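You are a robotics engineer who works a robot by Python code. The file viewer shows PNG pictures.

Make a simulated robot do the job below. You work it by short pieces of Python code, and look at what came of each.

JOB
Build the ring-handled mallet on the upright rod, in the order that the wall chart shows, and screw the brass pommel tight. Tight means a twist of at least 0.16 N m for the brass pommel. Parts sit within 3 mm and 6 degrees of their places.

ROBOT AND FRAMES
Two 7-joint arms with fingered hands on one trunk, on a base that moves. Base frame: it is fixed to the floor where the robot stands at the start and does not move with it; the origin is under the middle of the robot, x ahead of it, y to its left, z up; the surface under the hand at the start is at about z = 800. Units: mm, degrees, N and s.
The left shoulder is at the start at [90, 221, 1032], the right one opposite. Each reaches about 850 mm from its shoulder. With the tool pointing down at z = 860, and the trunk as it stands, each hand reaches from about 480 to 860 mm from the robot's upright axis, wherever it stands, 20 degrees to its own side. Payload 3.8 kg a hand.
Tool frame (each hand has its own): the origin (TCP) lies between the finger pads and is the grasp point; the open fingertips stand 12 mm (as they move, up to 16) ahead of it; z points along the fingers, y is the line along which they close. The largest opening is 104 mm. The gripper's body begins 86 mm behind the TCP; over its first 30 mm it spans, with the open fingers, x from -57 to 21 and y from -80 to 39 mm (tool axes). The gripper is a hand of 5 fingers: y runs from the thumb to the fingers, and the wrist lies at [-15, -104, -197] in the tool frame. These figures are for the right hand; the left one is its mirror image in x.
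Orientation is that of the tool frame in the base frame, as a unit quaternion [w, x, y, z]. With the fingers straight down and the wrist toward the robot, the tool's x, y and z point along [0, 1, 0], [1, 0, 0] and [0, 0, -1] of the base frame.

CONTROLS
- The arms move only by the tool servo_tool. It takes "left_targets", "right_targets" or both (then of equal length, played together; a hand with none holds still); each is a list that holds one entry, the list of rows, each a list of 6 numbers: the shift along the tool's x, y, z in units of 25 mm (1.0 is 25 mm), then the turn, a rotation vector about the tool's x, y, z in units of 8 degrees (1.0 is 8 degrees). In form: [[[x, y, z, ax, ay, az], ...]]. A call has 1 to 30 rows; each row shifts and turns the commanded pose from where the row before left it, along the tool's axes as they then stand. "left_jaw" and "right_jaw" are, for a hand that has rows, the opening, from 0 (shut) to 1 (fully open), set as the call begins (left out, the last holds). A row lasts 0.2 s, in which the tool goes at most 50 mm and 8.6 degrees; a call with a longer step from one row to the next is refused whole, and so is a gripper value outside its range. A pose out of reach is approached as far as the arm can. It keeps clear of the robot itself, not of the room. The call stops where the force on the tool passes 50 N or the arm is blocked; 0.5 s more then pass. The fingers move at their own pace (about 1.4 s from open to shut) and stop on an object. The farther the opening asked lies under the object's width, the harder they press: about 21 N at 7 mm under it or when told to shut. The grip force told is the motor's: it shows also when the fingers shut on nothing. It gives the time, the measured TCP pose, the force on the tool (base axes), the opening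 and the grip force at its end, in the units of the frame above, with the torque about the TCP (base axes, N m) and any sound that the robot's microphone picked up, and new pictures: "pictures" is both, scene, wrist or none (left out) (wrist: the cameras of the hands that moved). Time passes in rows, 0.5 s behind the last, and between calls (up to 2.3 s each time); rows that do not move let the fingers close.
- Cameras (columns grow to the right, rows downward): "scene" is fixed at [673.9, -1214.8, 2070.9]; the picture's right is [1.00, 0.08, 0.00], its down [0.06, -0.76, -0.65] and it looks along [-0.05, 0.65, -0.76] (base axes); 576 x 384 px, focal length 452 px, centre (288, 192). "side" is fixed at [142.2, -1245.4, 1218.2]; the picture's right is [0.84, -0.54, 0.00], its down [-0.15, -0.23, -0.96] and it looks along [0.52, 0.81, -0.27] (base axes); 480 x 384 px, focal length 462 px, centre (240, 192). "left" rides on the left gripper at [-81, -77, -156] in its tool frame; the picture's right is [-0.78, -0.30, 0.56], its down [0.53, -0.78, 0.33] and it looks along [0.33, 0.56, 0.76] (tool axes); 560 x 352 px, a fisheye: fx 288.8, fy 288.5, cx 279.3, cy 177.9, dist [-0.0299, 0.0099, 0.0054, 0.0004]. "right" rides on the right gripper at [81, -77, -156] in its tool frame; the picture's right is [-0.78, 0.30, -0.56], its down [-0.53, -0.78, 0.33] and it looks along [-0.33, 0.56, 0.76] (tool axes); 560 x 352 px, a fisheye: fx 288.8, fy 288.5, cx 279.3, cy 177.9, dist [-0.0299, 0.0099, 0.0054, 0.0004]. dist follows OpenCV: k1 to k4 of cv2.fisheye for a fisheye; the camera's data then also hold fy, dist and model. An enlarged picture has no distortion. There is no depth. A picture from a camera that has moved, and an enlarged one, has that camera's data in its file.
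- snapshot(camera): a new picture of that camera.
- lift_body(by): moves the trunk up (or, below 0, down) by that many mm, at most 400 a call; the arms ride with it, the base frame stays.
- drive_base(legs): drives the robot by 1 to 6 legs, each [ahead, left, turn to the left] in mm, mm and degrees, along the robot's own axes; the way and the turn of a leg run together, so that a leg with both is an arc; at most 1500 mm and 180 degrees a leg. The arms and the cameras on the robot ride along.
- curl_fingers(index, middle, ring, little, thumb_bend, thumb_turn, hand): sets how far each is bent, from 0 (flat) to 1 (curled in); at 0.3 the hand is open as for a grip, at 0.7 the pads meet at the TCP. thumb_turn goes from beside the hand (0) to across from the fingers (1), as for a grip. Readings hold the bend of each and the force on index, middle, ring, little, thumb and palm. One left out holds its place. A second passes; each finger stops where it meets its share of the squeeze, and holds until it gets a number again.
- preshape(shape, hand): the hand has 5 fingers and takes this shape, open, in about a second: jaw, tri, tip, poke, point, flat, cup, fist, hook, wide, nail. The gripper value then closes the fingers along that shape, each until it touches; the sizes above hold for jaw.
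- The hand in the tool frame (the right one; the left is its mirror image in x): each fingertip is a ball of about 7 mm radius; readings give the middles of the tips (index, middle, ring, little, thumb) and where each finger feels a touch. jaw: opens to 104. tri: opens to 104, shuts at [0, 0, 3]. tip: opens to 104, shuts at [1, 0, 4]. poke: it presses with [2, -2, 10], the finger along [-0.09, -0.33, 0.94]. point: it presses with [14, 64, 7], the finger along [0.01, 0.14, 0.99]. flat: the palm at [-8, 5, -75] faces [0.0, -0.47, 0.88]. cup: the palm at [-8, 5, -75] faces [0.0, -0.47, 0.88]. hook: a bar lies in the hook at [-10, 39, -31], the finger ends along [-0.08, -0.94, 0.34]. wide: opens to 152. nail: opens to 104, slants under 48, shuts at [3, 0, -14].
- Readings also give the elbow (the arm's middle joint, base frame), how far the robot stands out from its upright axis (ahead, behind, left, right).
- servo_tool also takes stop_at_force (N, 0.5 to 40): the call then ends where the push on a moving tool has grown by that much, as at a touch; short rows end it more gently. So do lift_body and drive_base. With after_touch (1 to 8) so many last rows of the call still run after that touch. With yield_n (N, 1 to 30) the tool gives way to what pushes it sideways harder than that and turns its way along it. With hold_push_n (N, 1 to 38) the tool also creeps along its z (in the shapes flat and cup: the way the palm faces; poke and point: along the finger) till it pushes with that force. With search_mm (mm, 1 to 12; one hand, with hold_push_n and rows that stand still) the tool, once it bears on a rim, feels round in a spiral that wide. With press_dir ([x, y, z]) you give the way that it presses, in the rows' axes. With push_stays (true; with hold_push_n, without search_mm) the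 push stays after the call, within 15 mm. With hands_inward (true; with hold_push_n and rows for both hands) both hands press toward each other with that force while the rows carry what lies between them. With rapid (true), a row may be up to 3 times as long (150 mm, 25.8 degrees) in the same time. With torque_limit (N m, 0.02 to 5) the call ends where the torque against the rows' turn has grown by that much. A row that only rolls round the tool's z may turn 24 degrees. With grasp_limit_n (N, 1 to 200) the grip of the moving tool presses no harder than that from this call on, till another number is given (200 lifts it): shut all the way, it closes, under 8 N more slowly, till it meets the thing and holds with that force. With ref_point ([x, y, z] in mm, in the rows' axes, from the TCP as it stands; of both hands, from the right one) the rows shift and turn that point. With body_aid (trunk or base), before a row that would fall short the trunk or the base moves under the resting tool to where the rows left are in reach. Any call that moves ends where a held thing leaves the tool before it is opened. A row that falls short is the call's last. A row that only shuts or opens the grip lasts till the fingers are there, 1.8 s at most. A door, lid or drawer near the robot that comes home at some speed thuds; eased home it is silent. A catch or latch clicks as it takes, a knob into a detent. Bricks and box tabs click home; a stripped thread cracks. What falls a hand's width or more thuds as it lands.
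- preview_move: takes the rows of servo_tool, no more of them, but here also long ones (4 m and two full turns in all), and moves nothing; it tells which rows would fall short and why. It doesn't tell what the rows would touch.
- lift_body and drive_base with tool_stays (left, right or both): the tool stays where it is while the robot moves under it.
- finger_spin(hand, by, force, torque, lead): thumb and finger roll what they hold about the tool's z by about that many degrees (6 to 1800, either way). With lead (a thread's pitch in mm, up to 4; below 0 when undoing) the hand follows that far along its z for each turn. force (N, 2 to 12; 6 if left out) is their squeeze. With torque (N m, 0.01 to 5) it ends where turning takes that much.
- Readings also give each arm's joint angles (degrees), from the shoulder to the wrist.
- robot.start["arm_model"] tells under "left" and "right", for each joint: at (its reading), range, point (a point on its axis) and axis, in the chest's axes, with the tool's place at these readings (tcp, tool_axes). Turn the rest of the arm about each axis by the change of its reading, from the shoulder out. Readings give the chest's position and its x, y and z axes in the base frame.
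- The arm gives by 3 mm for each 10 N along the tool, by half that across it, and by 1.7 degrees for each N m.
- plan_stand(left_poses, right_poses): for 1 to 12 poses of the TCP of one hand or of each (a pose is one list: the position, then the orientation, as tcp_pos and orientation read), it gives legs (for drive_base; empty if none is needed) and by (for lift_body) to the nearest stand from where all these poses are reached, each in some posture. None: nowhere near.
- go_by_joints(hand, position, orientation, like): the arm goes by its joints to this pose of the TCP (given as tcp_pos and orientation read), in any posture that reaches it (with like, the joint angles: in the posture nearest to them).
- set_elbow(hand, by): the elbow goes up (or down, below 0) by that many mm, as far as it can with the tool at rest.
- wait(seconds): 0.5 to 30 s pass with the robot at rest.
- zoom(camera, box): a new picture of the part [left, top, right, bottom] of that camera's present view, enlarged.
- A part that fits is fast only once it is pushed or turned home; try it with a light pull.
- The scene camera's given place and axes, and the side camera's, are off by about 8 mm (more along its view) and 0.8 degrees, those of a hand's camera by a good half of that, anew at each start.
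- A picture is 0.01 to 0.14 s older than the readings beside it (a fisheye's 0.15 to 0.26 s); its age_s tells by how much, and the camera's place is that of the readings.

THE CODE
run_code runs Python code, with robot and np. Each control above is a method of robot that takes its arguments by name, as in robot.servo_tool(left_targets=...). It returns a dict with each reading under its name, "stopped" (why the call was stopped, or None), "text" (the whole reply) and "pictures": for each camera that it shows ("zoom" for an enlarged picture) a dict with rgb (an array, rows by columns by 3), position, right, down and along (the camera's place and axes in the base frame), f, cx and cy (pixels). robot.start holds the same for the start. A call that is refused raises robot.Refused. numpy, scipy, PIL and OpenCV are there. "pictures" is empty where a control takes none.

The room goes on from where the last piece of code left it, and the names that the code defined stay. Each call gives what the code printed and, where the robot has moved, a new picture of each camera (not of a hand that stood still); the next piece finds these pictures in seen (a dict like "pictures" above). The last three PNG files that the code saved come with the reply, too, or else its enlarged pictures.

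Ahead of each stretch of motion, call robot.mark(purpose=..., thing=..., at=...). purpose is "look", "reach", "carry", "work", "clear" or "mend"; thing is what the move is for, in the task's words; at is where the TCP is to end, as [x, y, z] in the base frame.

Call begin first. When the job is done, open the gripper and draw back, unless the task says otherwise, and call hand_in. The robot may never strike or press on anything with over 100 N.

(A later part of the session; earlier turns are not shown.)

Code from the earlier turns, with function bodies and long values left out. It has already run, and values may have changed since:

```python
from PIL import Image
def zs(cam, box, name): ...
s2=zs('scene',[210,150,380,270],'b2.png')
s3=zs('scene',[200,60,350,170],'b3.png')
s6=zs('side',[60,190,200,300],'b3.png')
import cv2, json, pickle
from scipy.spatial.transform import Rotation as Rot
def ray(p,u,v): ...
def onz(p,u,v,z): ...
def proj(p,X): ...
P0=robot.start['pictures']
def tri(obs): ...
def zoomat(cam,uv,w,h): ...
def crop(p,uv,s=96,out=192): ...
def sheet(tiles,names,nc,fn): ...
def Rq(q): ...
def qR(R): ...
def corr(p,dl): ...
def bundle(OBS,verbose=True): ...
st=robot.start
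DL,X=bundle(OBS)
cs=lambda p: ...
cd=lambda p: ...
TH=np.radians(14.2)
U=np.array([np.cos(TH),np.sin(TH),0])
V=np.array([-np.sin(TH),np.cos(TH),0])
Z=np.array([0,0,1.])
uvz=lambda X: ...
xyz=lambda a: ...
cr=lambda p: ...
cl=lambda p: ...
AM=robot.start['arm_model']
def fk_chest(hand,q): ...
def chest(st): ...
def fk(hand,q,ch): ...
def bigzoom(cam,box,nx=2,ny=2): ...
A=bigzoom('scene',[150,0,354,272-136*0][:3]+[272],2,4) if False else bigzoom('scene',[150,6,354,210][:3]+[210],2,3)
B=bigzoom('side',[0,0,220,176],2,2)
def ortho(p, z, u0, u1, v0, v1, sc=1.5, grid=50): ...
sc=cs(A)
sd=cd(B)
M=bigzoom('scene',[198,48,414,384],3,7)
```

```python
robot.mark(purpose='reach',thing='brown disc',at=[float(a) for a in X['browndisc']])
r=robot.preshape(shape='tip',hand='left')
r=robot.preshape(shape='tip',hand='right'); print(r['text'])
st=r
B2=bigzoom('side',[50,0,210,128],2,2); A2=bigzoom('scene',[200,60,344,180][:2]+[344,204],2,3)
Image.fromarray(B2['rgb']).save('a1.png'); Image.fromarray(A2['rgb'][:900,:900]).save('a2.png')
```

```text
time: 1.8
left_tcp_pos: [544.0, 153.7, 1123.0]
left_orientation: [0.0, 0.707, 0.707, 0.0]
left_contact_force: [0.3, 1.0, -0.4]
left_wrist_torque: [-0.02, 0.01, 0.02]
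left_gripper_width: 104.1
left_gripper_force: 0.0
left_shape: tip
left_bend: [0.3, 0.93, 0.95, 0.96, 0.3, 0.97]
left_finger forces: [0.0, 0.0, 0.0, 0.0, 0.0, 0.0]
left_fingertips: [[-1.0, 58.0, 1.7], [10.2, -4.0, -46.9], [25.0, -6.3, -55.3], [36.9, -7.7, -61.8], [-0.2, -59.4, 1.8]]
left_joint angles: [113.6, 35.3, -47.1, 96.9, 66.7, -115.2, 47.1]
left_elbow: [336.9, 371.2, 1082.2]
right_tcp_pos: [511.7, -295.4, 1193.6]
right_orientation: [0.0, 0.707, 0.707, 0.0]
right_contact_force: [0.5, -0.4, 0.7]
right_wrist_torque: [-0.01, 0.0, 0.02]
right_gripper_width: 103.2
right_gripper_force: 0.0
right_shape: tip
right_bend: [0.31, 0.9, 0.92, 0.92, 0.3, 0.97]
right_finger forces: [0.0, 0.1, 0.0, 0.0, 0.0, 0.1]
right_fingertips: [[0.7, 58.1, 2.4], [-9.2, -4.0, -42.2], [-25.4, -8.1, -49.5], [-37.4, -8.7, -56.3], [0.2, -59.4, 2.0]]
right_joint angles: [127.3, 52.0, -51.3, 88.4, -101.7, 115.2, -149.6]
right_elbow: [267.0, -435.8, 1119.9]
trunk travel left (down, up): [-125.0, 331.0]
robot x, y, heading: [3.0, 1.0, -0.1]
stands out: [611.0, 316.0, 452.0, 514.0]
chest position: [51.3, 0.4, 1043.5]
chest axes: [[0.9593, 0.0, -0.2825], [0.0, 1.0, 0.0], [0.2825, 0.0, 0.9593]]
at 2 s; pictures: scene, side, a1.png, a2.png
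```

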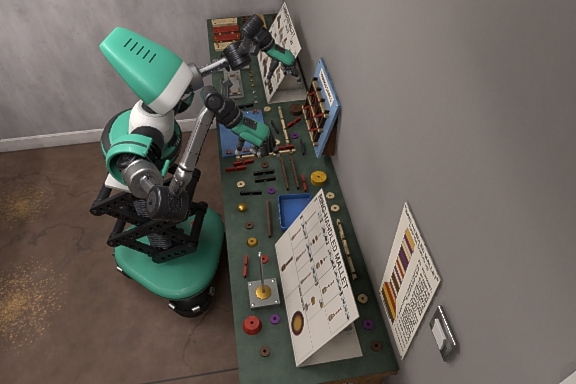

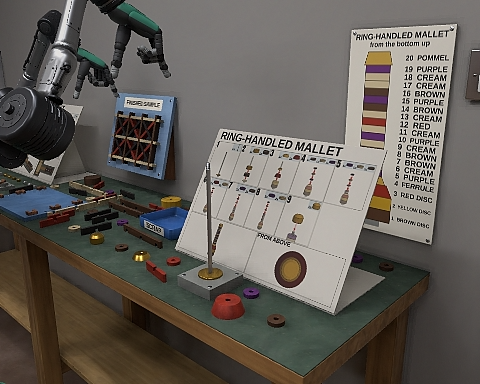

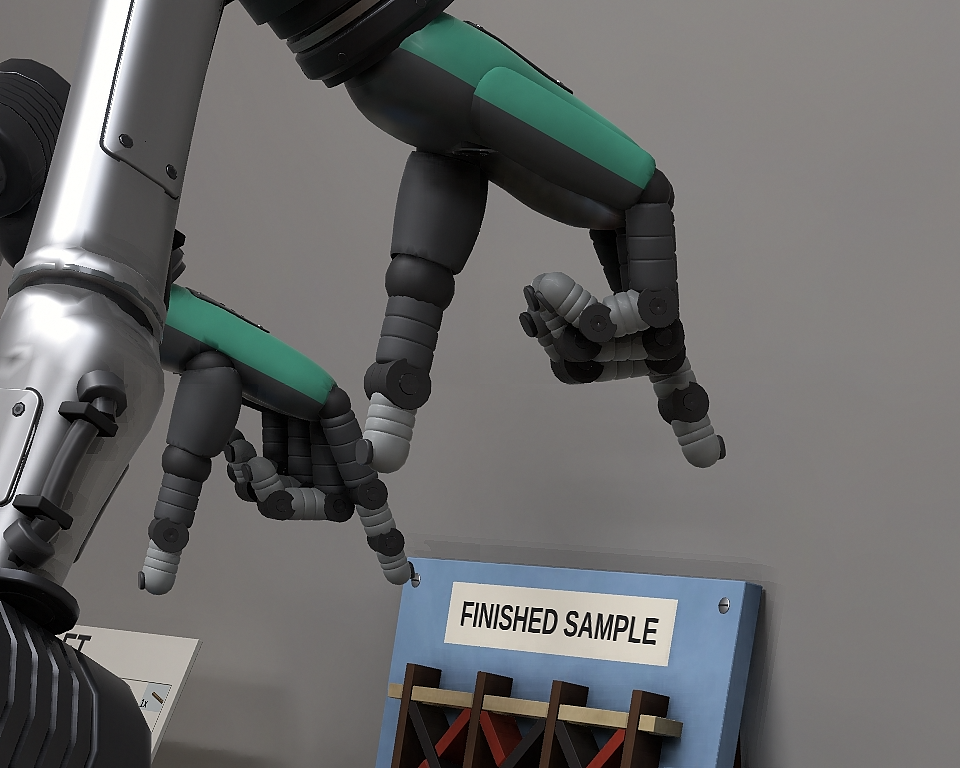

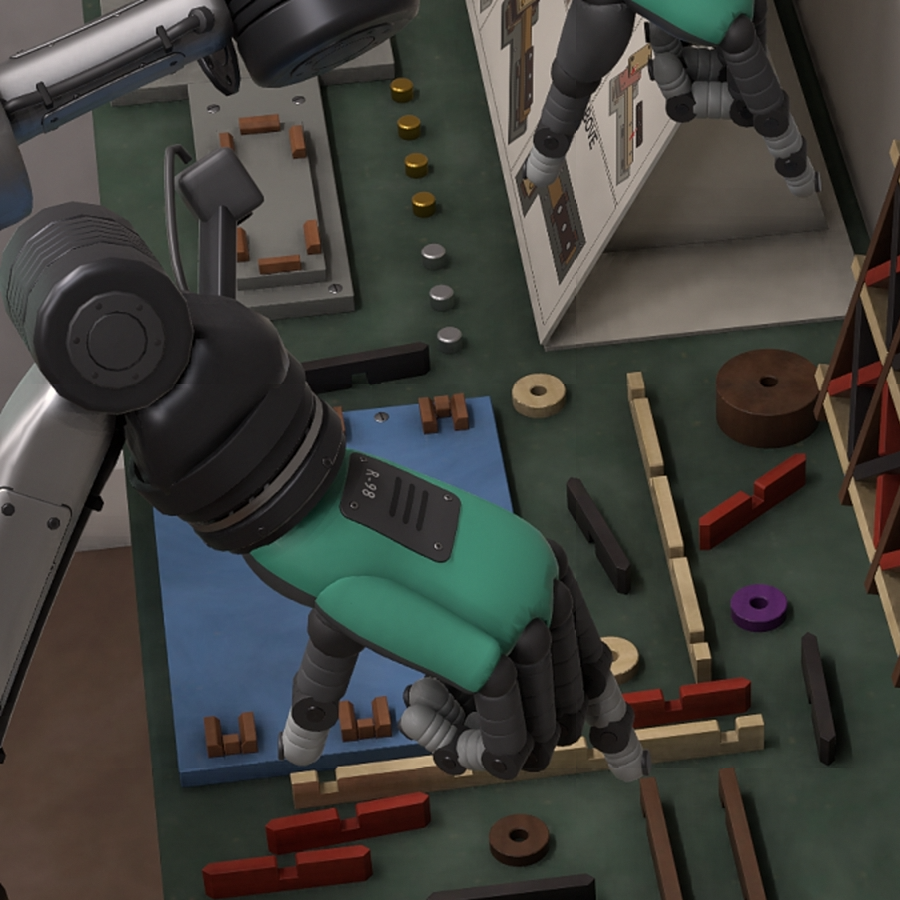

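```python
def toolpt(p,u,v,hand,st,x):
    R=Rq(st[hand+'_orientation']); t=np.array(st[hand+'_tcp_pos']); o,d=ray(p,u,v); o=R.T@(o-t); d=R.T@d
    return o+d*(x-o[0])/d[0]
def totool(Xw,hand,st): return Rq(st[hand+'_orientation']).T@(Xw-np.array(st[hand+'_tcp_pos']))
sd=cd(B2); sc=cs(A2)
for n,(a,b) in dict(litMCP=((657,187),(503,672)),litPIP=((657,305),(508,760)),litDIP=((598,321),(452,760)),idxDIP=((685,403),(612,715)),idxtip=((702,452),(628,762)),thIP=((398,385),(313,710)),thtip=((388,452),(305,748))).items():
    Xw,e=tri([(sd,*a),(sc,*b)]); print(n,totool(Xw,'right',st),e)
for n,(u,v,x) in dict(ringPIP=(665,343,-28),midPIP=(665,356,-11),midDIP=(572,368,-10),thMCP=(420,280,4),thbase=(452,165,5),palmheel=(400,130,-15),backmid=(600,125,-50),flange=(370,35,-15)).items():
    print(n,toolpt(sd,u,v,'right',st,x))
for n,(u,v,x) in dict(idxMCP=(338,405,-12),idxPIP=(371,493,-7),idxDIP=(387,542,-4),midPIP=(342,507,10),midDIP=(282,505,10),thMCP=(187,463,-4),thbase=(207,370,-5),thIP=(168,535,-2)).items():
    print('L',n,toolpt(sd,u,v,'left',st,x))
print('cam',totool(tri([(sc,222,190),(cd(P0['side']),0,0)])[0],'right',st) if False else toolpt(sc,222,190,'right',st,88))
```

```text
litMCP [-48.5  21.6 -82.1] [0.5, 0.5]
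litPIP [-49.4  20.5 -44.3] [0.8, 0.8]
litDIP [-45.6   0.9 -39.1] [0.8, 0.8]
idxDIP [  5.4  51.  -13.6] [1.6, 1.6]
idxtip [ 1.2 55.9  3.9] [0.5, 0.5]
thIP [ -4.2 -54.3 -19. ] [0.6, 0.6]
thtip [ -1.7 -59.    2.4] [0.1, 0.1]
ringPIP [-28.   31.3 -32.9]
midPIP [-11.   38.5 -28.8]
midDIP [-10.    4.5 -24.7]
thMCP [  4.  -42.  -53.2]
thbase [  5.  -28.  -90.1]
palmheel [-15.  -51.8 -98.7]
backmid [ -50.     2.6 -100.1]
flange [ -15.   -59.5 -126.9]
L idxMCP [-12.   30.1 -79.8]
L idxPIP [ -7.   44.7 -37.8]
L idxDIP [ -4.   51.9 -13.8]
L midPIP [ 10.   35.  -30.7]
L midDIP [ 10.    5.4 -32.4]
L thMCP [ -4.  -42.1 -53.6]
L thbase [ -5.  -29.2 -96.2]
L thIP [ -2.  -53.6 -20.3]
cam [  88.   -86.1 -167.9]
at 2 s; pictures: none, as the robot has not moved
```

```python
ZT=801.3
def seg(a,b,r,n=None):
    a=np.array(a,float);b=np.array(b,float); n=n or max(2,int(np.linalg.norm(b-a)/(0.7*r))+1)
    return [list(a+(b-a)*t)+[r] for t in np.linspace(0,1,n)]
def handmodel(hand,w):
    k=w/104.
    S=[];tag=[]
    def add(L,t): S.extend(L); tag.extend([t]*len(L))
    it=(1,w/2+7,3); idp=(4,20+32*k,-15); ipp=(8,36+9*k,-37)
    add(seg(it,idp,7.5),'tip'); add([[1,w/2+13,1,3.5]],'tip'); add(seg(idp,ipp,9)+seg(ipp,(13,30,-80),10),'idx')
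    tt=(0,-w/2-7,3); ti=(2,-18-36*k,-20); tm=(4,-28-14*k,-53)
    add(seg(tt,ti,7.5),'tip'); add([[0,-w/2-13,1,3.5]],'tip'); add(seg(ti,tm,10)+seg(tm,(5,-28,-92),14),'thumb')
    for ch in [[(-8,33,-80),(-11,36,-31),(-10,5,-30),(-10,-4,-46)],[(-28,29,-80),(-28,31,-35),(-27,2,-35),(-25,-7,-54)],[(-48,22,-82),(-49,20,-44),(-46,1,-39),(-37,-8,-60)]]:
        for a,b in zip(ch[:-1],ch[1:]): add(seg(a,b,9),'curl')
    for x in (-45,-25,-8,10): add(seg((x,20,-88),(x*0.7-4,-45,-115),14),'palm')
    add([[-15,-55,-131,36],[-15,-71,-153,41],[-15,-104,-197,45]],'wrist')
    add([[86,-85,-167,24],[70,-115,-185,12]]+seg((20,-75,-155),(86,-85,-167),11),'cam')
    S=np.array(S,float)
    if hand=='left': S[:,0]*=-1
    return S,np.array(tag)
BARS=[((578,25),(578,270)),((660,180),(594,127)),((532,181),(549,100)),((633,35),(630,-45)),((598,5),(517,3)),((600,-24),(360,-26)),((575,-56),(575,-224)),((535,-56),(535,-224)),((603,-160),(598,-243)),((499,-121),(419,-121)),((499,-158),(419,-158)),((426,-51),(346,-58)),((393,-83),(312,-83)),((437,-223),(358,-214)),((452,-260),(440,-426)),((648,-265),(638,-432)),((685,-398),(684,-640)),((353,-490),(338,-572)),((467,308),(387,300))]
BOX=[] # name, centre, axes(rows), half
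def box(n,lo,hi): lo=np.array(lo,float);hi=np.array(hi,float); BOX.append((n,(lo+hi)/2,np.eye(3),(hi-lo)/2))
def slab(n,a,b,v0,v1,th):
    a=np.array([a[0],0,a[1]],float);b=np.array([b[0],0,b[1]],float); d=(b-a)/np.linalg.norm(b-a); nn=np.array([d[2],0,-d[0]])
    c=(a+b)/2+nn*th/2; c[1]=(v0+v1)/2; BOX.append((n,c,np.array([d,[0,1,0],nn]),np.array([np.linalg.norm(b-a)/2,abs(v1-v0)/2,th/2])))
for i,(a,b) in enumerate(BARS):
    a=np.array(a+(810,),float);b=np.array(b+(810,),float);d=(b-a)/np.linalg.norm(b-a)
    BOX.append((f'bar{i}',(a+b)/2,np.array([d,[-d[1],d[0],0],[0,0,1]]),np.array([np.linalg.norm(b-a)/2,5,9.5])))
box('table',(290,-932,750),(737,1150,ZT)); box('wall',(734,-3000,0),(900,3000,2500)); box('tray',(483,-422,800),(620,-260,836))
box('jig',(305,-6,800),(499,276,812)); box('jigblk',(315,0,800),(484,27,824)); box('jigblk2',(315,243,800),(484,272,824))
box('rodbase',(345,-689,800),(435,-597,824)); box('rod',(386,-646.5,820),(394,-638.5,1042))
slab('board',(452,803),(603,1065),-878,-458,5); box('foot',(452,-878,800),(645,-458,805))
slab('board2',(533,803),(681,1066),314,735,5); box('foot2',(533,314,800),(726,735,805))
slab('sample',(661,882),(724,1119),-146,154,13); slab('lattice',(646,900),(692,1070),-118,126,22); box('sampleleg',(690,-100,860),(737,110,1100))
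box('switch',(718,-1060,1150),(740,-940,1300))
PARTS={n:uvz(X[n]) for n in X if not n.startswith('rod')}
PARTS['pommel']=uvz(tri([(cs(s2),120,176),(cd(s6),126,151)])[0]); print(PARTS['pommel'])
RAD={n:15.2 for n in PARTS}; RAD.update(browndisc=29,yellow=29,reddisc=29,ferrule=19.5,pommel=17)
GONE=set()
def clear(Pu,rad,skip=(),detail=False):
    # Pu: n x 3 in table coordinates; gives n x m distances
    D=[];N=[]
    for n,c,A,h in BOX:
        if n in skip: continue
        q=np.abs((Pu-c)@A.T)-h; D.append(np.linalg.norm(np.maximum(q,0),axis=1)+np.minimum(q.max(1),0)-rad); N.append(n)
    for n,c in PARTS.items():
        if n in skip or n in GONE: continue
        a=np.hypot(Pu[:,0]-c[0],Pu[:,1]-c[1])-RAD[n]; b=Pu[:,2]-c[2]
        D.append(np.hypot(np.maximum(a,0),np.maximum(b,0))+np.minimum(np.maximum(a,b),0)-rad); N.append(n)
    return np.array(D).T,N
RT=np.stack([U,V,Z],1)
R0=np.array([[0,1,0],[1,0,0],[0,0,-1.]]).T
def ori(hand,psi,phi):
    return Rot.from_euler('z',np.degrees(TH)+psi,degrees=True).as_matrix()@R0@Rot.from_euler('y',phi if hand=='right' else -phi,degrees=True).as_matrix()
def handclear(hand,pos,R,w,skip=()):
    S,tag=handmodel(hand,w); Pu=(pos+S[:,:3]@R.T)@RT
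    D,N=clear(Pu,S[:,3],skip)
    if 'table' in N: D[tag=='tip',N.index('table')]=99
    i,j=np.unravel_index(D.argmin(),D.shape); return round(float(D[i,j]),1),str(tag[i]),N[j]
PIN=np.array([0,0,3.])
for n in ['browndisc','yellow','reddisc','ferrule','P1','P3','P4','C2','C3','C4','C5','C6','B1','B3','B4','R1','pommel']:
    hz=ZT+(15 if RAD[n]>25 else 8.5)
    for hand in (['left'] if PARTS[n][1]>0 else ['right'] if PARTS[n][1]<-500 else ['left','right']):
        out=[]
        for psi in range(-90,91,15):
            R=ori(hand,psi,25); pos=xyz([PARTS[n][0],PARTS[n][1],hz])-R@PIN
            out.append(handclear(hand,pos,R,2*RAD[n]+12,(n,))[0])
        print(f'{n:10s}{hand:6s}',' '.join(f'{a:5.0f}' for a in out))
print(' '*16,' '.join(f'{a:5.0f}' for a in range(-90,91,15)))
```

```text
[ 360.2 -282.   825.1]
browndisc left     -57   -27   -13   -46   -37   -34   -23    -5     2     6     8     8     5
yellow    left     -69   -54   -48   -47   -29   -18   -20   -17   -14    -3    -4     1     6
yellow    right    -15     6     7     4     7     3     2     5     3   -10   -18   -39   -69
reddisc   right     -3     6    17    24    22    13     8     8    15     8     1    -4    -3
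ferrule   left       5    -0     1     3     8    12    10    10    13    15    18    16    16
ferrule   right     15     9     6     3     0     1    13    11    12    14     6     5     1
P1        right    -10   -21   -13     7     5     1     1     4    -4   -11   -13   -16   -14
P3        left      -0    -0     0     2     2    -0    -0    -0    -0     2     4     8     0
P3        right     -0     2     2    -7    -7   -12   -14   -17   -15    -8     4     1    -0
P4        left     -38   -32   -20   -18   -14    -8    -6    -6    -4    -0     4     2     4
C2        left       0     0     4     3     4    12     8     6     8    12    14     9     6
C2        right      5     6     8     4     4     3     1    -0    -0     3     4     3    -0
C3        left     -95   -65   -45   -39   -23    -6    -4    -6    -5    -3     4    -1    -6
C3        right     -8    -2     1    -0    -2    -4    -4    -6   -23   -36   -45   -65   -95
C4        left     -99   -69   -49   -40   -27   -10    -6    -2     4    -0     0    -0   -15
C4        right     -5     1    -0     0     4    -2   -16   -10   -27   -40   -49   -69   -99
C5        left     -34   -16   -16   -15   -12   -11   -10   -10    -7    -3     2     3    -5
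C6        left      -0     1    -0    -0    -1    -4    -4    -4    -2     3     7     2     0
B1        right     17    18    18    18    18    18    18    18    18    18    18    18    18
B3        left       1     2     3     5    13    13     1    -3    -2     3    10    16    16
B3        right     15    16    15    11    10     7     7     7     8     4     2     2     1
B4        left       0     1     2     1    -0     0     1     0    -0     0     0     0     3
B4        right      2     2     2    -0     0     2     4     2    -0     4     2     1     0
R1        right     -0    -0     2    11    11    11    10     2   -24   -34   -11   -11   -10
pommel    left      14    12    15    10     3     1     0     2     8     9    17    18    18
pommel    right     18    18    18    18    18    14    12    12    18    17    13    13    16
                   -90   -75   -60   -45   -30   -15     0    15    30    45    60    75    90
at 2 s; pictures: none, as the robot has not moved
```

```python
def rv(a,t):
    K=np.array([[0,-a[2],a[1]],[a[2],0,-a[0]],[-a[1],a[0],0]]); return np.eye(3)+np.sin(t)*K+(1-np.cos(t))*K@K
AMn={h:dict(p=np.array(AM[h]['point']),a=np.array(AM[h]['axis'])/np.linalg.norm(AM[h]['axis'],axis=1)[:,None],at=np.array(AM[h]['at']),rg=np.array(AM[h]['range']),tcp=np.array(AM[h]['tcp']),Rt=Rot.from_matrix(np.array(AM[h]['tool_axes']).T).as_matrix()) for h in AM}
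def fk(hand,q,ch):
    m=AMn[hand]; t,R=ch; t=t.copy(); pts=np.zeros((7,3));axs=np.zeros((7,3))
    for i in range(7):
        p=m['p'][i]; pts[i]=R@p+t; axs[i]=R@m['a'][i]
        Ri=rv(m['a'][i],np.radians(q[i]-m['at'][i])); t=R@(p-Ri@p)+t; R=R@Ri
    return R@m['tcp']+t,R@m['Rt'],pts,axs
def ik(hand,pos,R,ch,q0,it=60,mid=0.0):
    m=AMn[hand]; q=np.array(q0,float); lo=m['rg'][:,0]+1;hi=m['rg'][:,1]-1
    for k in range(it):
        p,Rr,pts,axs=fk(hand,q,ch); E=R@Rr.T
        er=np.array([E[2,1]-E[1,2],E[0,2]-E[2,0],E[1,0]-E[0,1]])/2
        if np.trace(E)<1.5: er=Rot.from_matrix(E).as_rotvec()
        e=np.concatenate([pos-p,200*er])
        if np.linalg.norm(e)<0.5 and (mid==0 or k>25): break
        J=np.vstack([np.cross(axs,p-pts).T,200*axs.T])
        for _ in range(2):
            Jp=J.T@np.linalg.inv(J@J.T+100*np.eye(6)); dq=Jp@e
            if mid:
                s=(q-(lo+hi)/2)/((hi-lo)/2); dq+=(np.eye(7)-Jp@J)@(-mid*s**5)
            bad=((q<=lo)&(dq<0))|((q>=hi)&(dq>0))
            if not bad.any(): break
            J=J*(~bad)
        dq=np.degrees(dq); dq*=min(1,25/max(1e-6,np.abs(dq).max())); q=np.clip(q+dq,lo,hi)
    return q,np.linalg.norm(e)
def standchest(u,v,hd,lift=0,pitch=16.4,dx=0):
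    Rz=Rot.from_euler('z',np.degrees(TH)+hd,degrees=True).as_matrix()
    return xyz([u,v,0])+Rz@np.array([48.3+dx,0,1043.5+lift]), Rz@Rot.from_euler('y',pitch,degrees=True).as_matrix()
def margin(hand,q): m=AMn[hand]['rg']; return np.minimum(q-m[:,0],m[:,1]-q).min()
for n in ['browndisc','yellow','P1','P3','P4','C2','C3','C4','C5','C6','B4','R1']:
    hz=ZT+(16 if RAD[n]>25 else 8.5)
    for hand in (['left'] if PARTS[n][1]>0 else ['right'] if PARTS[n][1]<-500 else ['left','right']):
      for phi in ([0,12,22] if RAD[n]<25 else [12,22]):
        out=[]
        for psi in range(-90,91,15):
            R=ori(hand,psi,phi); pos=xyz([PARTS[n][0],PARTS[n][1],hz])-R@PIN
            out.append(handclear(hand,pos,R,2*RAD[n]+12,(n,))[0])
        print(f'{n:10s}{hand:6s}{phi:3d}',' '.join(f'{a:5.0f}' for a in out))
print(' '*19,' '.join(f'{a:5.0f}' for a in range(-90,91,15)))
```

```text
browndisc left   12   -15   -27   -41   -41   -28   -12     4    13    17    16     3    -9   -27
browndisc left   22   -48   -18   -23   -41   -43   -34   -17    -2     5     7    10    12     3
yellow    left   12   -58   -56   -42   -28   -20   -17   -18   -16   -10    -5    -3    -1    -0
yellow    left   22   -60   -63   -55   -46   -25   -21   -20   -15   -14    -5    -3    -1     7
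yellow    right  12   -22   -35   -11    14     7     3     2     5    10     1    -4    -6   -27
yellow    right  22   -25    -3    11     6     7     3     2     5     5    -8   -16   -30   -60
P1        right   0   -31   -28    -7   -12     3     5     3     3     5     3    -1    -3    -3
P1        right  12   -18    -6   -11   -18    -2     4     2     4     6    -1    -6    -6    -4
P1        right  22    -9   -12   -22    -0     6     2     2     4    -1   -10   -12   -11   -12
P3        left    0     3     1     2     6    12     5    -0     1     6    12    11    10     4
P3        left   12     1     2     5    11    14     7     1     1     4    10    12    11     6
P3        left   22     0     3     4     6     4     3     1    -0     3     5     7    10     3
P3        right   0     1     3     2     5     4     6     1     1     4    11    12    11     6
P3        right  12     4     2    -0    -1    -4    -3    -2    -4    -4     0    11     8     3
P3        right  22     3     1     1    -6    -8   -10   -11   -14   -14    -5     5     4     2
P4        left    0   -22   -22   -22   -19   -17   -13    -6    -5    -4    -3    -3   -31   -34
P4        left   12   -33   -21   -21   -18   -14    -8    -6    -6    -3     1     7     7   -16
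P4        left   22   -46   -26   -20   -19   -14    -8    -6    -6    -4    -0     5     6     6
C2        left    0     5     6     9    14    18    18    15    15    17    18    12     7     7
C2        left   12     6     7    11    14    15    18    15    16    18    18    14     8     7
C2        left   22     3     3     7     6     8    14    12    10    11    15    14     9     6
C2        right   0     6     8    13    18    18    16    15    17    18    18    14     8     7
C2        right  12     6     7    11    13    13    13    13    13    13    15    11     7     7
C2        right  22     5     6     9     6     6     6     4     3     3     6     7     6     3
C3        left    0   -18   -15   -15   -12    -6    -3    -4    -3    -1     4    -8   -37   -62
C3        left   12   -54   -32   -31   -25   -15    -3    -4    -2     0     5    11    -1   -25
C3        left   22   -86   -56   -42   -34   -22    -5    -4    -3    -2     0     5     1    -5
C3        right   0   -62   -37   -10   -13    -1    -3    -4    -2    -6   -12   -15   -15   -12
C3        right  12   -25    -1    10     6    -1    -3    -4    -2   -15   -25   -31   -32   -54
C3        right  22    -6     1     4     3    -2    -4    -4    -5   -22   -34   -42   -56   -86
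C4        left    0   -16   -19   -19   -16   -10    -3    -6    -7    -4     0   -12   -41   -66
C4        left   12   -57   -36   -35   -29   -19    -6    -6    -4    -0     6    13    -5   -29
C4        left   22   -90   -60   -46   -38   -25    -9    -6    -3     3     3     3    -2   -10
C4        right   0   -66   -41   -12     0    -4    -7    -6    -3   -10   -16   -19   -19   -16
C4        right  12   -29    -5    13     6    -0    -4    -6    -6   -19   -29   -35   -36   -57
C4        right  22    -2     4     3     4     3    -3   -10    -9   -25   -38   -46   -60   -90
C5        left    0    12    17    13     4    -0    -7   -10   -10    -7    -3     3     7    11
C5        left   12    -1     2     1    -3    -8   -10   -10   -10    -7    -3     3     9     8
C5        left   22   -25   -15   -14   -13   -15   -11   -10   -10    -7    -3     2     6    -2
C6        left    0    -0    -0     2     4    -1    -4    -4    -4    -1     4     4     1     0
C6        left   12    -0     0     3     4    -1    -4    -4    -4    -2     4     6     2     0
C6        left   22    -0     1     3     3    -1    -4    -4    -4    -2     3     7     2     0
B4        left    0     2     2     4     8     8    10    16    18    16    11     6     4     3
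B4        left   12     2     3     6    10     8     8    13    13    13    13     8     4     3
B4        left   22     2     4     6     4     3     3     3     3     3     3     3     3     3
B4        right   0     2     4     7    13     8     9    13    18    18    12     7     4     3
B4        right  12     2     3     6    10     8    10    13    13    13    10     6     4     3
B4        right  22     2     3     4     3     3     4     5     4     3     7     5     3     3
R1        right   0    18    18    18    18    14    11    10    11    15    16   -10   -22    -9
R1        right  12    13    13    15    16    13    11    10    11     5   -25   -32    -4     2
R1        right  22     3     3     5    13    12    11    10     8   -19   -43    -9   -10    -8
                      -90   -75   -60   -45   -30   -15     0    15    30    45    60    75    90
at 2 s; pictures: none, as the robot has not moved
```

```python
ROD=np.array([390.1,-642.6]); 
GR=[('browndisc','left',60,24),('C5','left',80,12),('P4','left',68,14),('C6','left',60,14),('B4','left',15,12),('P3','left',55,12),('C2','left',20,15),
('yellow','right',-62,23),('C3','right',-60,12),('C4','right',-60,12),('reddisc','right',-45,25),('ferrule','right',0,25),('P1','right',-30,22),('B1','right',-30,22),('B3','right',-20,22),('R1','right',-20,15),('pommel','right',20,0),('C2','right',20,12)]
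def gpose(n,hand,psi,phi,dz=0):
    hz=ZT+(16 if RAD[n]>25 else 8.5)+dz; R=ori(hand,psi,phi); return xyz([PARTS[n][0],PARTS[n][1],hz])-R@PIN,R
def rpose(hand,psi,phi,z):
    R=ori(hand,psi,phi); return xyz([ROD[0],ROD[1],z])-R@PIN,R
QS={'left':[np.array(AM['left']['at']),np.array([40,30,-30,70,60,-60,30.])],'right':[np.array(AM['right']['at']),np.array([40,30,-30,70,-100,60,-150.])]}
def best(hand,pos,R,ch):
    b=(-99,None)
    for q0 in QS[hand][:1]:
        q,e=ik(hand,pos,R,ch,q0,mid=0.15)
        s=margin(hand,q) if e<2 else -e
        if s>b[0]: b=(s,q)
    return b
import time
t0=time.time()
for (u0,v0,hd,lift,pitch,dx) in [(0,-300,0,0,16.4,0),(0,-300,0,150,16.4,0),(0,-300,-14,150,16.4,0),(0,-220,-14,150,16.4,0),(0,-300,0,150,5,-40)]:
    ch=standchest(u0,v0,hd,lift,pitch,dx); print('stand',u0,v0,hd,lift,pitch,dx)
    print('  ',[(n,h[0],int(best(h,*gpose(n,h,a,b),ch)[0])) for n,h,a,b in GR])
    for h,psis in [('left',[-50,-25,0]),('right',[-50,-25,0,25])]:
        print('  rod',h,[(a,b,z,int(best(h,*rpose(h,a,b,z),ch)[0])) for a in psis for b,z in [(12,1070),(24,1070),(24,845)]])
print(time.time()-t0)
```

```text
stand 0 -300 0 0 16.4 0
   [('browndisc', 'l', 54), ('C5', 'l', 36), ('P4', 'l', 22), ('C6', 'l', 20), ('B4', 'l', 3), ('P3', 'l', 9), ('C2', 'l', -99), ('yellow', 'r', 8), ('C3', 'r', 17), ('C4', 'r', 26), ('reddisc', 'r', -32), ('ferrule', 'r', -99), ('P1', 'r', 10), ('B1', 'r', 16), ('B3', 'r', -95), ('R1', 'r', -95), ('pommel', 'r', 2), ('C2', 'r', 17)]
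  rod left [(-50, 12, 1070, -7), (-50, 24, 1070, 4), (-50, 24, 845, 8), (-25, 12, 1070, -9), (-25, 24, 1070, 4), (-25, 24, 845, 7), (0, 12, 1070, -91), (0, 24, 1070, -6), (0, 24, 845, -99)]
  rod right [(-50, 12, 1070, -54), (-50, 24, 1070, 7), (-50, 24, 845, -99), (-25, 12, 1070, 15), (-25, 24, 1070, 14), (-25, 24, 845, -45), (0, 12, 1070, 21), (0, 24, 1070, 22), (0, 24, 845, 7), (25, 12, 1070, -3), (25, 24, 1070, 9), (25, 24, 845, -99)]
stand 0 -300 0 150 16.4 0
   [('browndisc', 'l', 68), ('C5', 'l', 50), ('P4', 'l', 35), ('C6', 'l', 30), ('B4', 'l', 15), ('P3', 'l', 5), ('C2', 'l', -79), ('yellow', 'r', -3), ('C3', 'r', 9), ('C4', 'r', 23), ('reddisc', 'r', 7), ('ferrule', 'r', 3), ('P1', 'r', 12), ('B1', 'r', 33), ('B3', 'r', -30), ('R1', 'r', -46), ('pommel', 'r', 5), ('C2', 'r', 8)]
  rod left [(-50, 12, 1070, 3), (-50, 24, 1070, 8), (-50, 24, 845, 8), (-25, 12, 1070, -97), (-25, 24, 1070, 6), (-25, 24, 845, 7), (0, 12, 1070, -99), (0, 24, 1070, -98), (0, 24, 845, -8)]
  rod right [(-50, 12, 1070, -51), (-50, 24, 1070, -93), (-50, 24, 845, -70), (-25, 12, 1070, -28), (-25, 24, 1070, -23), (-25, 24, 845, 7), (0, 12, 1070, 5), (0, 24, 1070, 10), (0, 24, 845, 2), (25, 12, 1070, -60), (25, 24, 1070, -62), (25, 24, 845, -99)]
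stand 0 -300 -14 150 16.4 0
   [('browndisc', 'l', 57), ('C5', 'l', 45), ('P4', 'l', 41), ('C6', 'l', 21), ('B4', 'l', 7), ('P3', 'l', 3), ('C2', 'l', -99), ('yellow', 'r', -99), ('C3', 'r', -99), ('C4', 'r', -99), ('reddisc', 'r', -34), ('ferrule', 'r', 6), ('P1', 'r', 19), ('B1', 'r', 37), ('B3', 'r', 1), ('R1', 'r', -41), ('pommel', 'r', 10), ('C2', 'r', 13)]
  rod left [(-50, 12, 1070, 21), (-50, 24, 1070, 26), (-50, 24, 845, 26), (-25, 12, 1070, 17), (-25, 24, 1070, 23), (-25, 24, 845, 24), (0, 12, 1070, 8), (0, 24, 1070, 15), (0, 24, 845, 16)]
  rod right [(-50, 12, 1070, 3), (-50, 24, 1070, -18), (-50, 24, 845, -10), (-25, 12, 1070, 5), (-25, 24, 1070, 5), (-25, 24, 845, 13), (0, 12, 1070, 13), (0, 24, 1070, 17), (0, 24, 845, 15), (25, 12, 1070, -20), (25, 24, 1070, -18), (25, 24, 845, -99)]
stand 0 -220 -14 150 16.4 0
   [('browndisc', 'l', 50), ('C5', 'l', 36), ('P4', 'l', 31), ('C6', 'l', 18), ('B4', 'l', 6), ('P3', 'l', 1), ('C2', 'l', -78), ('yellow', 'r', -41), ('C3', 'r', -41), ('C4', 'r', 8), ('reddisc', 'r', 11), ('ferrule', 'r', 15), ('P1', 'r', 40), ('B1', 'r', -32), ('B3', 'r', -52), ('R1', 'r', 7), ('pommel', 'r', 4), ('C2', 'r', 8)]
  rod left [(-50, 12, 1070, 5), (-50, 24, 1070, 10), (-50, 24, 845, 10), (-25, 12, 1070, 1), (-25, 24, 1070, 8), (-25, 24, 845, 8), (0, 12, 1070, -99), (0, 24, 1070, -99), (0, 24, 845, -9)]
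  rod right [(-50, 12, 1070, 10), (-50, 24, 1070, 7), (-50, 24, 845, 4), (-25, 12, 1070, 14), (-25, 24, 1070, 16), (-25, 24, 845, 23), (0, 12, 1070, 8), (0, 24, 1070, 1), (0, 24, 845, -43), (25, 12, 1070, -93), (25, 24, 1070, -91), (25, 24, 845, -99)]
stand 0 -300 0 150 5 -40
   [('browndisc', 'l', 54), ('C5', 'l', 50), ('P4', 'l', 39), ('C6', 'l', 39), ('B4', 'l', 23), ('P3', 'l', 10), ('C2', 'l', 6), ('yellow', 'r', -99), ('C3', 'r', -41), ('C4', 'r', 8), ('reddisc', 'r', 3), ('ferrule', 'r', 2), ('P1', 'r', 10), ('B1', 'r', 38), ('B3', 'r', -38), ('R1', 'r', -42), ('pommel', 'r', 6), ('C2', 'r', 10)]
  rod left [(-50, 12, 1070, 3), (-50, 24, 1070, 7), (-50, 24, 845, 5), (-25, 12, 1070, -99), (-25, 24, 1070, 7), (-25, 24, 845, 6), (0, 12, 1070, -99), (0, 24, 1070, -99), (0, 24, 845, -8)]
  rod right [(-50, 12, 1070, 1), (-50, 24, 1070, -39), (-50, 24, 845, -42), (-25, 12, 1070, 3), (-25, 24, 1070, 4), (-25, 24, 845, 7), (0, 12, 1070, 11), (0, 24, 1070, 14), (0, 24, 845, 7), (25, 12, 1070, -64), (25, 24, 1070, -68), (25, 24, 845, -99)]
5.162105560302734
at 2 s; pictures: none, as the robot has not moved
```

```python
def rvs(a,t):
    K=np.array([[0,-a[2],a[1]],[a[2],0,-a[0]],[-a[1],a[0],0]]); t=np.asarray(t)[...,None,None]; return np.eye(3)+np.sin(t)*K+(1-np.cos(t))*(K@K)
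def ang(a,p,q):
    p=p-(p@a)[...,None]*a; q=q-(q@a)[...,None]*a
    return np.arctan2(np.cross(p,q)@a,(p*q).sum(-1))
def dec3(a1,a2,a3,R,br):
    # R = rot(a1,t1) rot(a2,t2) rot(a3,t3)
    w=R@a3; c=w@a1
    A=a1@(a3-(a3@a2)*a2); B=a1@np.cross(a2,a3); C=c-(a1@a2)*(a3@a2)
    t2=np.arctan2(B,A)+br*np.arccos(np.clip(C/np.hypot(A,B),-1,1))
    R2=rvs(a2,t2); t1=ang(a1,R2@a3,w); R12=rvs(a1,t1)@R2
    t3=ang(a3,np.broadcast_to(a2,w.shape),np.einsum('nji,njk,k->ni',R12,R,a2))
    return np.stack([t1,t2,t3],-1)
SW=np.radians(np.arange(0,360,4.))
def ikall(hand,pos,R,ch):
    m=AMn[hand]; c,Rc=ch; p=Rc.T@(pos-c); Rr=Rc.T@R@m['Rt'].T
    S=m['p'][1]; W0=m['p'][5]; W=p+Rr@(W0-m['tcp']); d=np.linalg.norm(W-S)
    E=m['p'][3]; a4=m['a'][3]
    qs=np.radians(np.linspace(m['rg'][3,0],m['rg'][3,1],143)-m['at'][3]); ds=np.linalg.norm(rvs(a4,qs)@(W0-E)+E-S,axis=1)
    k=ds.argmax()
    if d>ds[k] or d<ds[-1]: return np.zeros((0,7)),np.zeros((0,3)),d
    t4=np.interp(-d,-ds[k:],qs[k:]); R4=rv(a4,t4); w=R4@(W0-E)+E-S; n=(W-S)/d; w/=np.linalg.norm(w)
    ax=np.cross(w,n); Ra=rv(ax/np.linalg.norm(ax),np.arctan2(np.linalg.norm(ax),w@n)); R3=rvs(n,SW)@Ra
    Rw=np.transpose(R3@R4,(0,2,1))@Rr; El=(R3@(E-S)+S)@Rc.T+c
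    Q=[];EE=[]
    for b1 in(1,-1):
        t13=dec3(*m['a'][:3],R3,b1)
        for b2 in (1,-1):
            q=np.degrees(np.hstack([t13,np.full((len(SW),1),t4),dec3(*m['a'][4:],Rw,b2)]))+m['at']; q=(q+180)%360-180
            ok=((q>=m['rg'][:,0]-.3)&(q<=m['rg'][:,1]+.3)).all(1); Q.append(q[ok]);EE.append(El[ok])
    return np.vstack(Q),np.vstack(EE),d
def marg(hand,Q): m=AMn[hand]['rg']; return np.minimum(Q-m[:,0],m[:,1]-Q).min(-1)
def best(hand,pos,R,ch,branch=True):
    Q,E,d=ikall(hand,pos,R,ch)
    if len(Q) and branch:
        ok=(np.sign(Q[:,5])==np.sign(AMn[hand]['at'][5]))&(Q[:,1]<90); Q=Q[ok];E=E[ok]
    if not len(Q): return -1,None,None
    mm=marg(hand,Q); k=mm.argmax(); return mm[k],Q[k],E[k]
Q,E,d=ikall('left',np.array(st['left_tcp_pos']),Rq(st['left_orientation']),chest(st)); print(len(Q),Q[np.abs(Q-AMn['left']['at']).sum(1).argmin()])
GR=[('browndisc','left',60,24),('C5','left',80,12),('P4','left',68,14),('C6','left',60,14),('B4','left',15,12),('P3','left',-30,12),('C2','left',-15,15),('yellow','left',92,24),('C3','left',60,12),('C4','left',60,12),
('yellow','right',-62,23),('C3','right',-60,12),('C4','right',-60,12),('reddisc','right',-45,25),('ferrule','right',0,25),('P1','right',-30,22),('B1','right',-30,22),('B3','right',0,22),('R1','right',-20,15),('pommel','right',20,0),('C2','right',20,12),('P3','right',60,12)]
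for S_ in [(0,-300,0,0,16.4,0),(0,-300,0,150,16.4,0),(0,-300,-14,0,16.4,0),(0,-300,-14,150,16.4,0),(0,-360,-7,100,16.4,0),(0,-360,-7,150,5,-40)]:
    ch=standchest(*S_); print('stand',S_)
    print('  ',' '.join(f"{n}/{h[0]}:{int(best(h,*gpose(n,h,a,b),ch)[0])}" for n,h,a,b in GR))
    for h,psis in [('left',[-50,-25,0]),('right',[-50,-25,0,25])]:
        print('  rod',h,[(a,[int(best(h,*rpose(h,a,b,z),ch)[0]) for b,z in [(0,1070),(12,1070),(24,1070),(24,845)]]) for a in psis])
```

```text
66 [ 113.3   35.2  -47.3   96.9   66.5 -114.9   47.2]
stand (0, -300, 0, 0, 16.4, 0)
   browndisc/l:61 C5/l:36 P4/l:34 C6/l:20 B4/l:3 P3/l:16 C2/l:-1 yellow/l:13 C3/l:26 C4/l:13 yellow/r:9 C3/r:18 C4/r:28 reddisc/r:-1 ferrule/r:-1 P1/r:10 B1/r:23 B3/r:-1 R1/r:-1 pommel/r:2 C2/r:17 P3/r:9
  rod left [(-50, [-1, 1, 6, 9]), (-25, [-1, -1, 7, 7]), (0, [-1, -1, 0, -1])]
  rod right [(-50, [-1, -1, 7, -1]), (-25, [4, 11, 14, -1]), (0, [14, 18, 24, 9]), (25, [3, 5, 7, 17])]
stand (0, -300, 0, 150, 16.4, 0)
   browndisc/l:68 C5/l:53 P4/l:43 C6/l:30 B4/l:15 P3/l:26 C2/l:3 yellow/l:16 C3/l:22 C4/l:-1 yellow/r:1 C3/r:9 C4/r:24 reddisc/r:11 ferrule/r:4 P1/r:22 B1/r:23 B3/r:-1 R1/r:-1 pommel/r:13 C2/r:16 P3/r:14
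  rod left [(-50, [-1, 4, 9, 8]), (-25, [-1, 0, 7, 7]), (0, [-1, -1, 0, 0])]
  rod right [(-50, [-1, -1, -1, -1]), (-25, [-1, -1, -1, 7]), (0, [1, 5, 10, 15]), (25, [-1, 4, 10, 18])]
stand (0, -300, -14, 0, 16.4, 0)
   browndisc/l:52 C5/l:30 P4/l:29 C6/l:11 B4/l:-1 P3/l:5 C2/l:-1 yellow/l:6 C3/l:27 C4/l:27 yellow/r:-1 C3/r:-1 C4/r:-1 reddisc/r:2 ferrule/r:-1 P1/r:17 B1/r:26 B3/r:1 R1/r:1 pommel/r:13 C2/r:23 P3/r:18
  rod left [(-50, [14, 20, 26, 29]), (-25, [7, 16, 24, 25]), (0, [-1, 6, 15, 16])]
  rod right [(-50, [8, 13, 14, -1]), (-25, [18, 21, 19, 4]), (0, [25, 26, 28, 15]), (25, [2, 5, 7, 6])]
stand (0, -300, -14, 150, 16.4, 0)
   browndisc/l:64 C5/l:44 P4/l:41 C6/l:21 B4/l:7 P3/l:16 C2/l:-1 yellow/l:15 C3/l:32 C4/l:32 yellow/r:-1 C3/r:-1 C4/r:-1 reddisc/r:14 ferrule/r:10 P1/r:27 B1/r:30 B3/r:-1 R1/r:1 pommel/r:17 C2/r:16 P3/r:13
  rod left [(-50, [17, 23, 29, 28]), (-25, [9, 18, 25, 25]), (0, [0, 8, 16, 16])]
  rod right [(-50, [9, 3, -1, -1]), (-25, [6, 5, 5, 13]), (0, [9, 13, 17, 16]), (25, [-1, -1, 5, 23])]
stand (0, -360, -7, 100, 16.4, 0)
   browndisc/l:66 C5/l:47 P4/l:45 C6/l:24 B4/l:8 P3/l:16 C2/l:-1 yellow/l:14 C3/l:33 C4/l:33 yellow/r:-1 C3/r:-1 C4/r:-1 reddisc/r:-1 ferrule/r:2 P1/r:11 B1/r:19 B3/r:5 R1/r:3 pommel/r:21 C2/r:18 P3/r:11
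  rod left [(-50, [20, 26, 31, 31]), (-25, [13, 21, 28, 28]), (0, [4, 12, 19, 19])]
  rod right [(-50, [7, 1, -1, -1]), (-25, [3, 1, -1, -1]), (0, [4, 6, 9, 8]), (25, [10, 10, 11, 8])]
stand (0, -360, -7, 150, 5, -40)
   browndisc/l:47 C5/l:63 P4/l:53 C6/l:37 B4/l:21 P3/l:29 C2/l:8 yellow/l:20 C3/l:38 C4/l:25 yellow/r:-1 C3/r:-1 C4/r:-1 reddisc/r:4 ferrule/r:1 P1/r:17 B1/r:30 B3/r:-1 R1/r:4 pommel/r:21 C2/r:17 P3/r:14
  rod left [(-50, [20, 25, 30, 28]), (-25, [13, 21, 28, 27]), (0, [4, 12, 20, 20])]
  rod right [(-50, [10, 3, -1, -1]), (-25, [6, 3, 2, 11]), (0, [7, 9, 12, 20]), (25, [6, 3, 4, 16])]
at 2 s; pictures: none, as the robot has not moved
```

```python
Bs=bigzoom('scene',[84,180,228,324],2,3)
Image.fromarray(Bs['rgb']).save('a1.png')
rb=zs('right',[0,250,200,352],'a2.png')
sl=bigzoom('side',[280,256,440,384],2,2); Image.fromarray(sl['rgb']).save('a3.png')
```

```text
a2.png (560, 560, 3) {'position': array([ 433.3, -216. , 1349. ]), 'right': array([ 0.3, -0.8,  0.6]), 'down': array([-0.8, -0.5, -0.3]), 'along': array([ 0.6, -0.3, -0.8]), 'f': 297.6, 'cx': 638.1, 'cy': -78.5, 'age_s': 0.241}
at 2 s; pictures: a1.png, a2.png, a3.png
```

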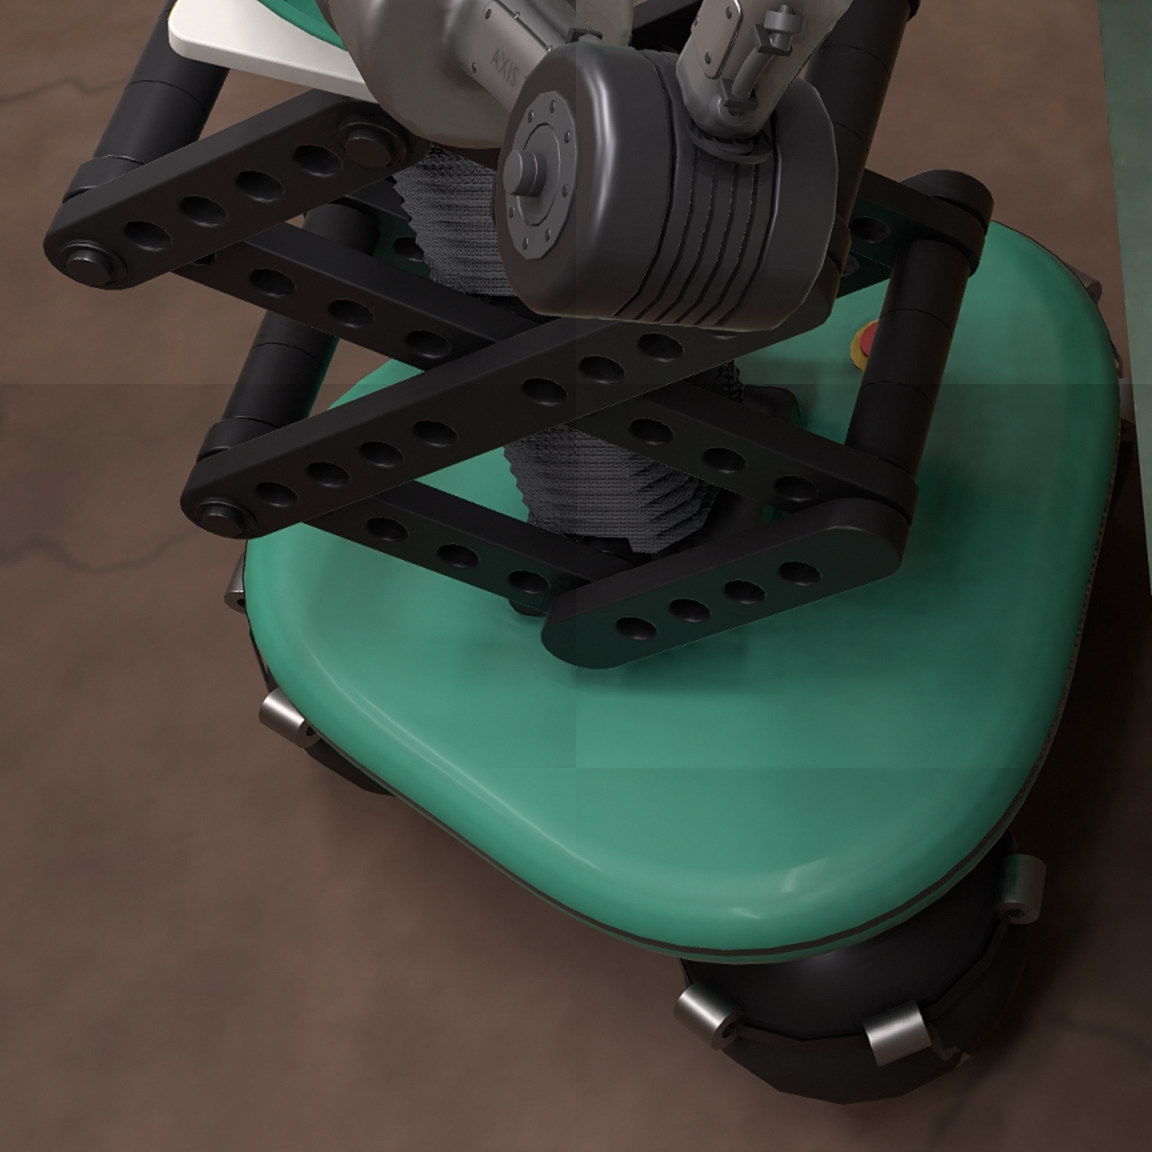

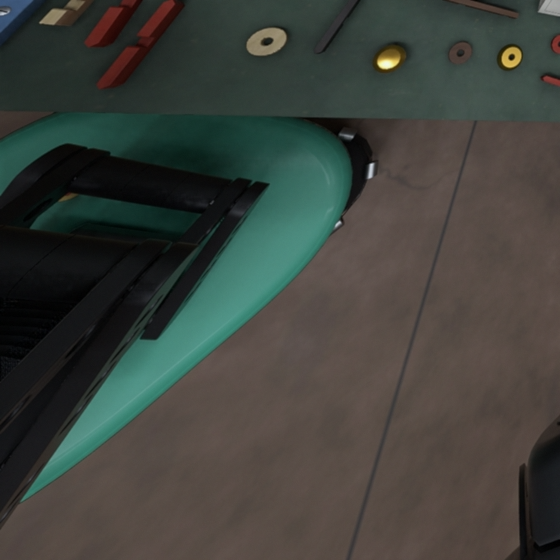

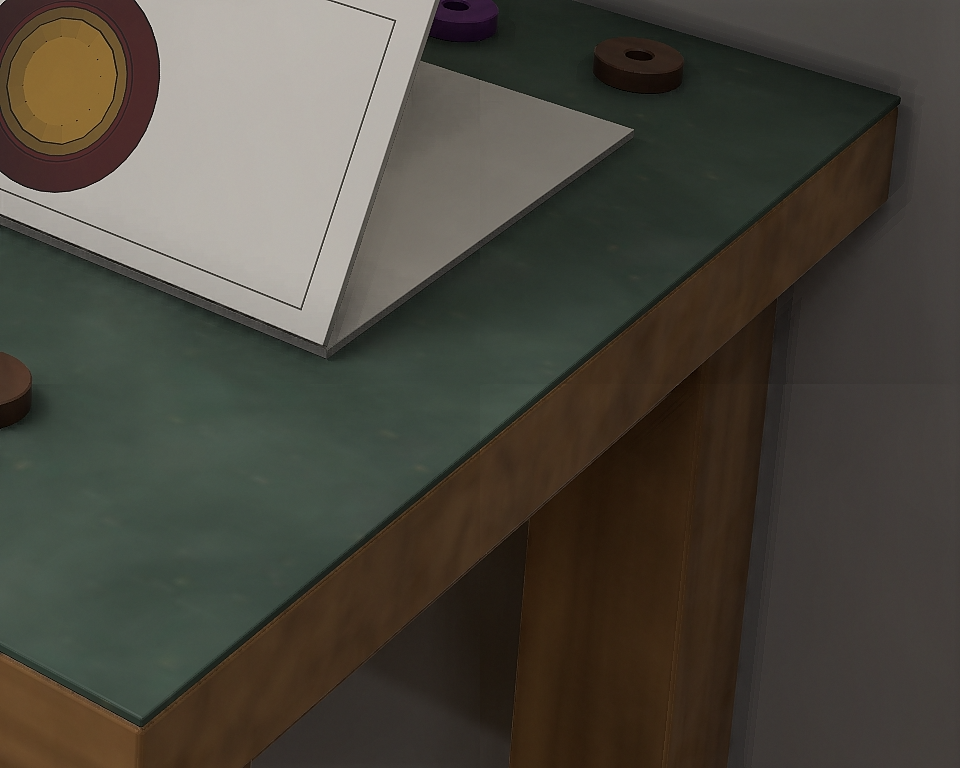

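```python
sc=cs(Bs); rc=cr(rb)
for a,b in [((1022,885),(346,135)),((897,1033),(373,169)),((705,1013),(339,225))]: print('hinge',tri([(sc,*a),(rc,*b)]))
print('scissor',tri([(sc,900,545),(rc,266,186)]))
for px in [(245,560),(300,715),(520,880),(740,962),(900,935),(1050,740),(1110,500),(1110,340),(1010,225)]: print(onz(sc,*px,215))
print('leg', uvz(onz(cd(sl),750,520,640)))
# behind-the-board grips: hand only
for n in ['P2','C1','B2']:
  for hand in ['left','right']:
    for phi in [15,22,28,34,40]:
        out=[]
        for psi in (range(70,171,10) if hand=='left' else range(-40,61,10)):
            pos,R=gpose(n,hand,psi,phi); out.append(handclear(hand,pos,R,42,(n,))[0])
        print(f'{n:4s}{hand:6s}{phi:3d}',' '.join(f'{a:5.0f}' for a in out))
print(' '*13,' '.join(f'{a:5.0f}' for a in range(70,171,10)));print(' '*13,' '.join(f'{a:5.0f}' for a in range(-40,61,10)))
```

```text
hinge (array([ 213.8, -177.5,  160.1]), [1.8, 1.8])
hinge (array([ 163.3, -279.4,  164.3]), [0.2, 0.2])
hinge (array([  56.5, -282.2,  176.2]), [2.3, 2.3])
scissor (array([ 175. , -128.6,  439.9]), [1.0, 1.0])
[-294.3  -24.1  215. ]
[-224.1 -129.7  215. ]
[ -61.1 -227.2  215. ]
[  78.6 -268.1  215. ]
[ 165.6 -244.   215. ]
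[ 226.7 -110.5  215. ]
[231.3  63.3 215. ]
[208.8 187.8 215. ]
[125.1 277.7 215. ]
leg [ 704.8 -906.8  640. ]
P2  left   15   -32   -19   -13   -27   -40   -50   -58   -64   -71   -76   -86
P2  left   22   -45   -34   -15    -4   -18   -30   -41   -49   -59   -68   -82
P2  left   28   -40   -44   -23     1     1   -13   -26   -36   -48   -61   -79
P2  left   34   -32   -42   -28    -2     5     4   -10   -24   -38   -54   -76
P2  left   40   -26   -36   -29    -3    -2    -2    -2   -11   -28   -47   -73
P2  right  15   -42   -41   -44   -46   -37   -26   -11   -15   -22   -28   -32
P2  right  22   -34   -36   -42   -44   -32   -13   -12   -19   -28   -35   -40
P2  right  28   -29   -33   -42   -42   -19   -13   -11   -22   -32   -40   -45
P2  right  34   -26   -32   -42   -28   -12    -8   -13   -25   -36   -44   -51
P2  right  40   -24   -32   -37   -12   -14    -6   -14   -28   -39   -48   -64
C1  left   15   -26   -14   -20   -34   -46   -57   -65   -71   -78   -83   -92
C1  left   22   -40   -28   -14   -11   -25   -37   -47   -56   -65   -75   -88
C1  left   28   -46   -39   -24    -7    -6   -20   -32   -43   -55   -67   -85
C1  left   34   -38   -47   -33   -16     4    -2   -17   -30   -44   -60   -82
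C1  left   40   -32   -41   -40   -22    -2    -2    -2   -18   -34   -54   -80
C1  right  15   -47   -47   -46   -40   -32   -20   -13   -21   -29   -35   -38
C1  right  22   -40   -42   -47   -39   -27   -12   -15   -26   -34   -41   -46
C1  right  28   -35   -39   -47   -36   -22    -8   -17   -29   -39   -46   -52
C1  right  34   -31   -38   -47   -33   -16    -8   -19   -32   -42   -51   -57
C1  right  40   -30   -38   -45   -28    -9    -9   -21   -34   -46   -54   -71
B2  left   15    12    -2   -18   -32   -44   -55   -63   -69   -76   -81   -90
B2  left   22     2    18     5    -9   -23   -35   -46   -54   -63   -73   -86
B2  left   28    -4    11    11    10    -4   -18   -30   -41   -53   -66   -83
B2  left   34    -9     5     5     5     5    -0   -15   -28   -43   -58   -80
B2  left   40   -12    -2    -2    -2    -2    -0     0   -16   -32   -52   -78
B2  right  15   -46   -45   -39   -18   -14   -13   -11   -19   -27   -33   -37
B2  right  22   -38   -38   -18   -14   -14    -7   -13   -24   -33   -40   -44
B2  right  28   -33   -23   -13   -12    -6    -6   -16   -27   -37   -44   -50
B2  right  34   -28   -10    -9    -6    -4    -6   -18   -30   -40   -49   -55
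B2  right  40   -19    -4    -5    -0    -4    -7   -19   -32   -44   -53   -69
                 70    80    90   100   110   120   130   140   150   160   170
                -40   -30   -20   -10     0    10    20    30    40    50    60
at 2 s; pictures: none, as the robot has not moved
```

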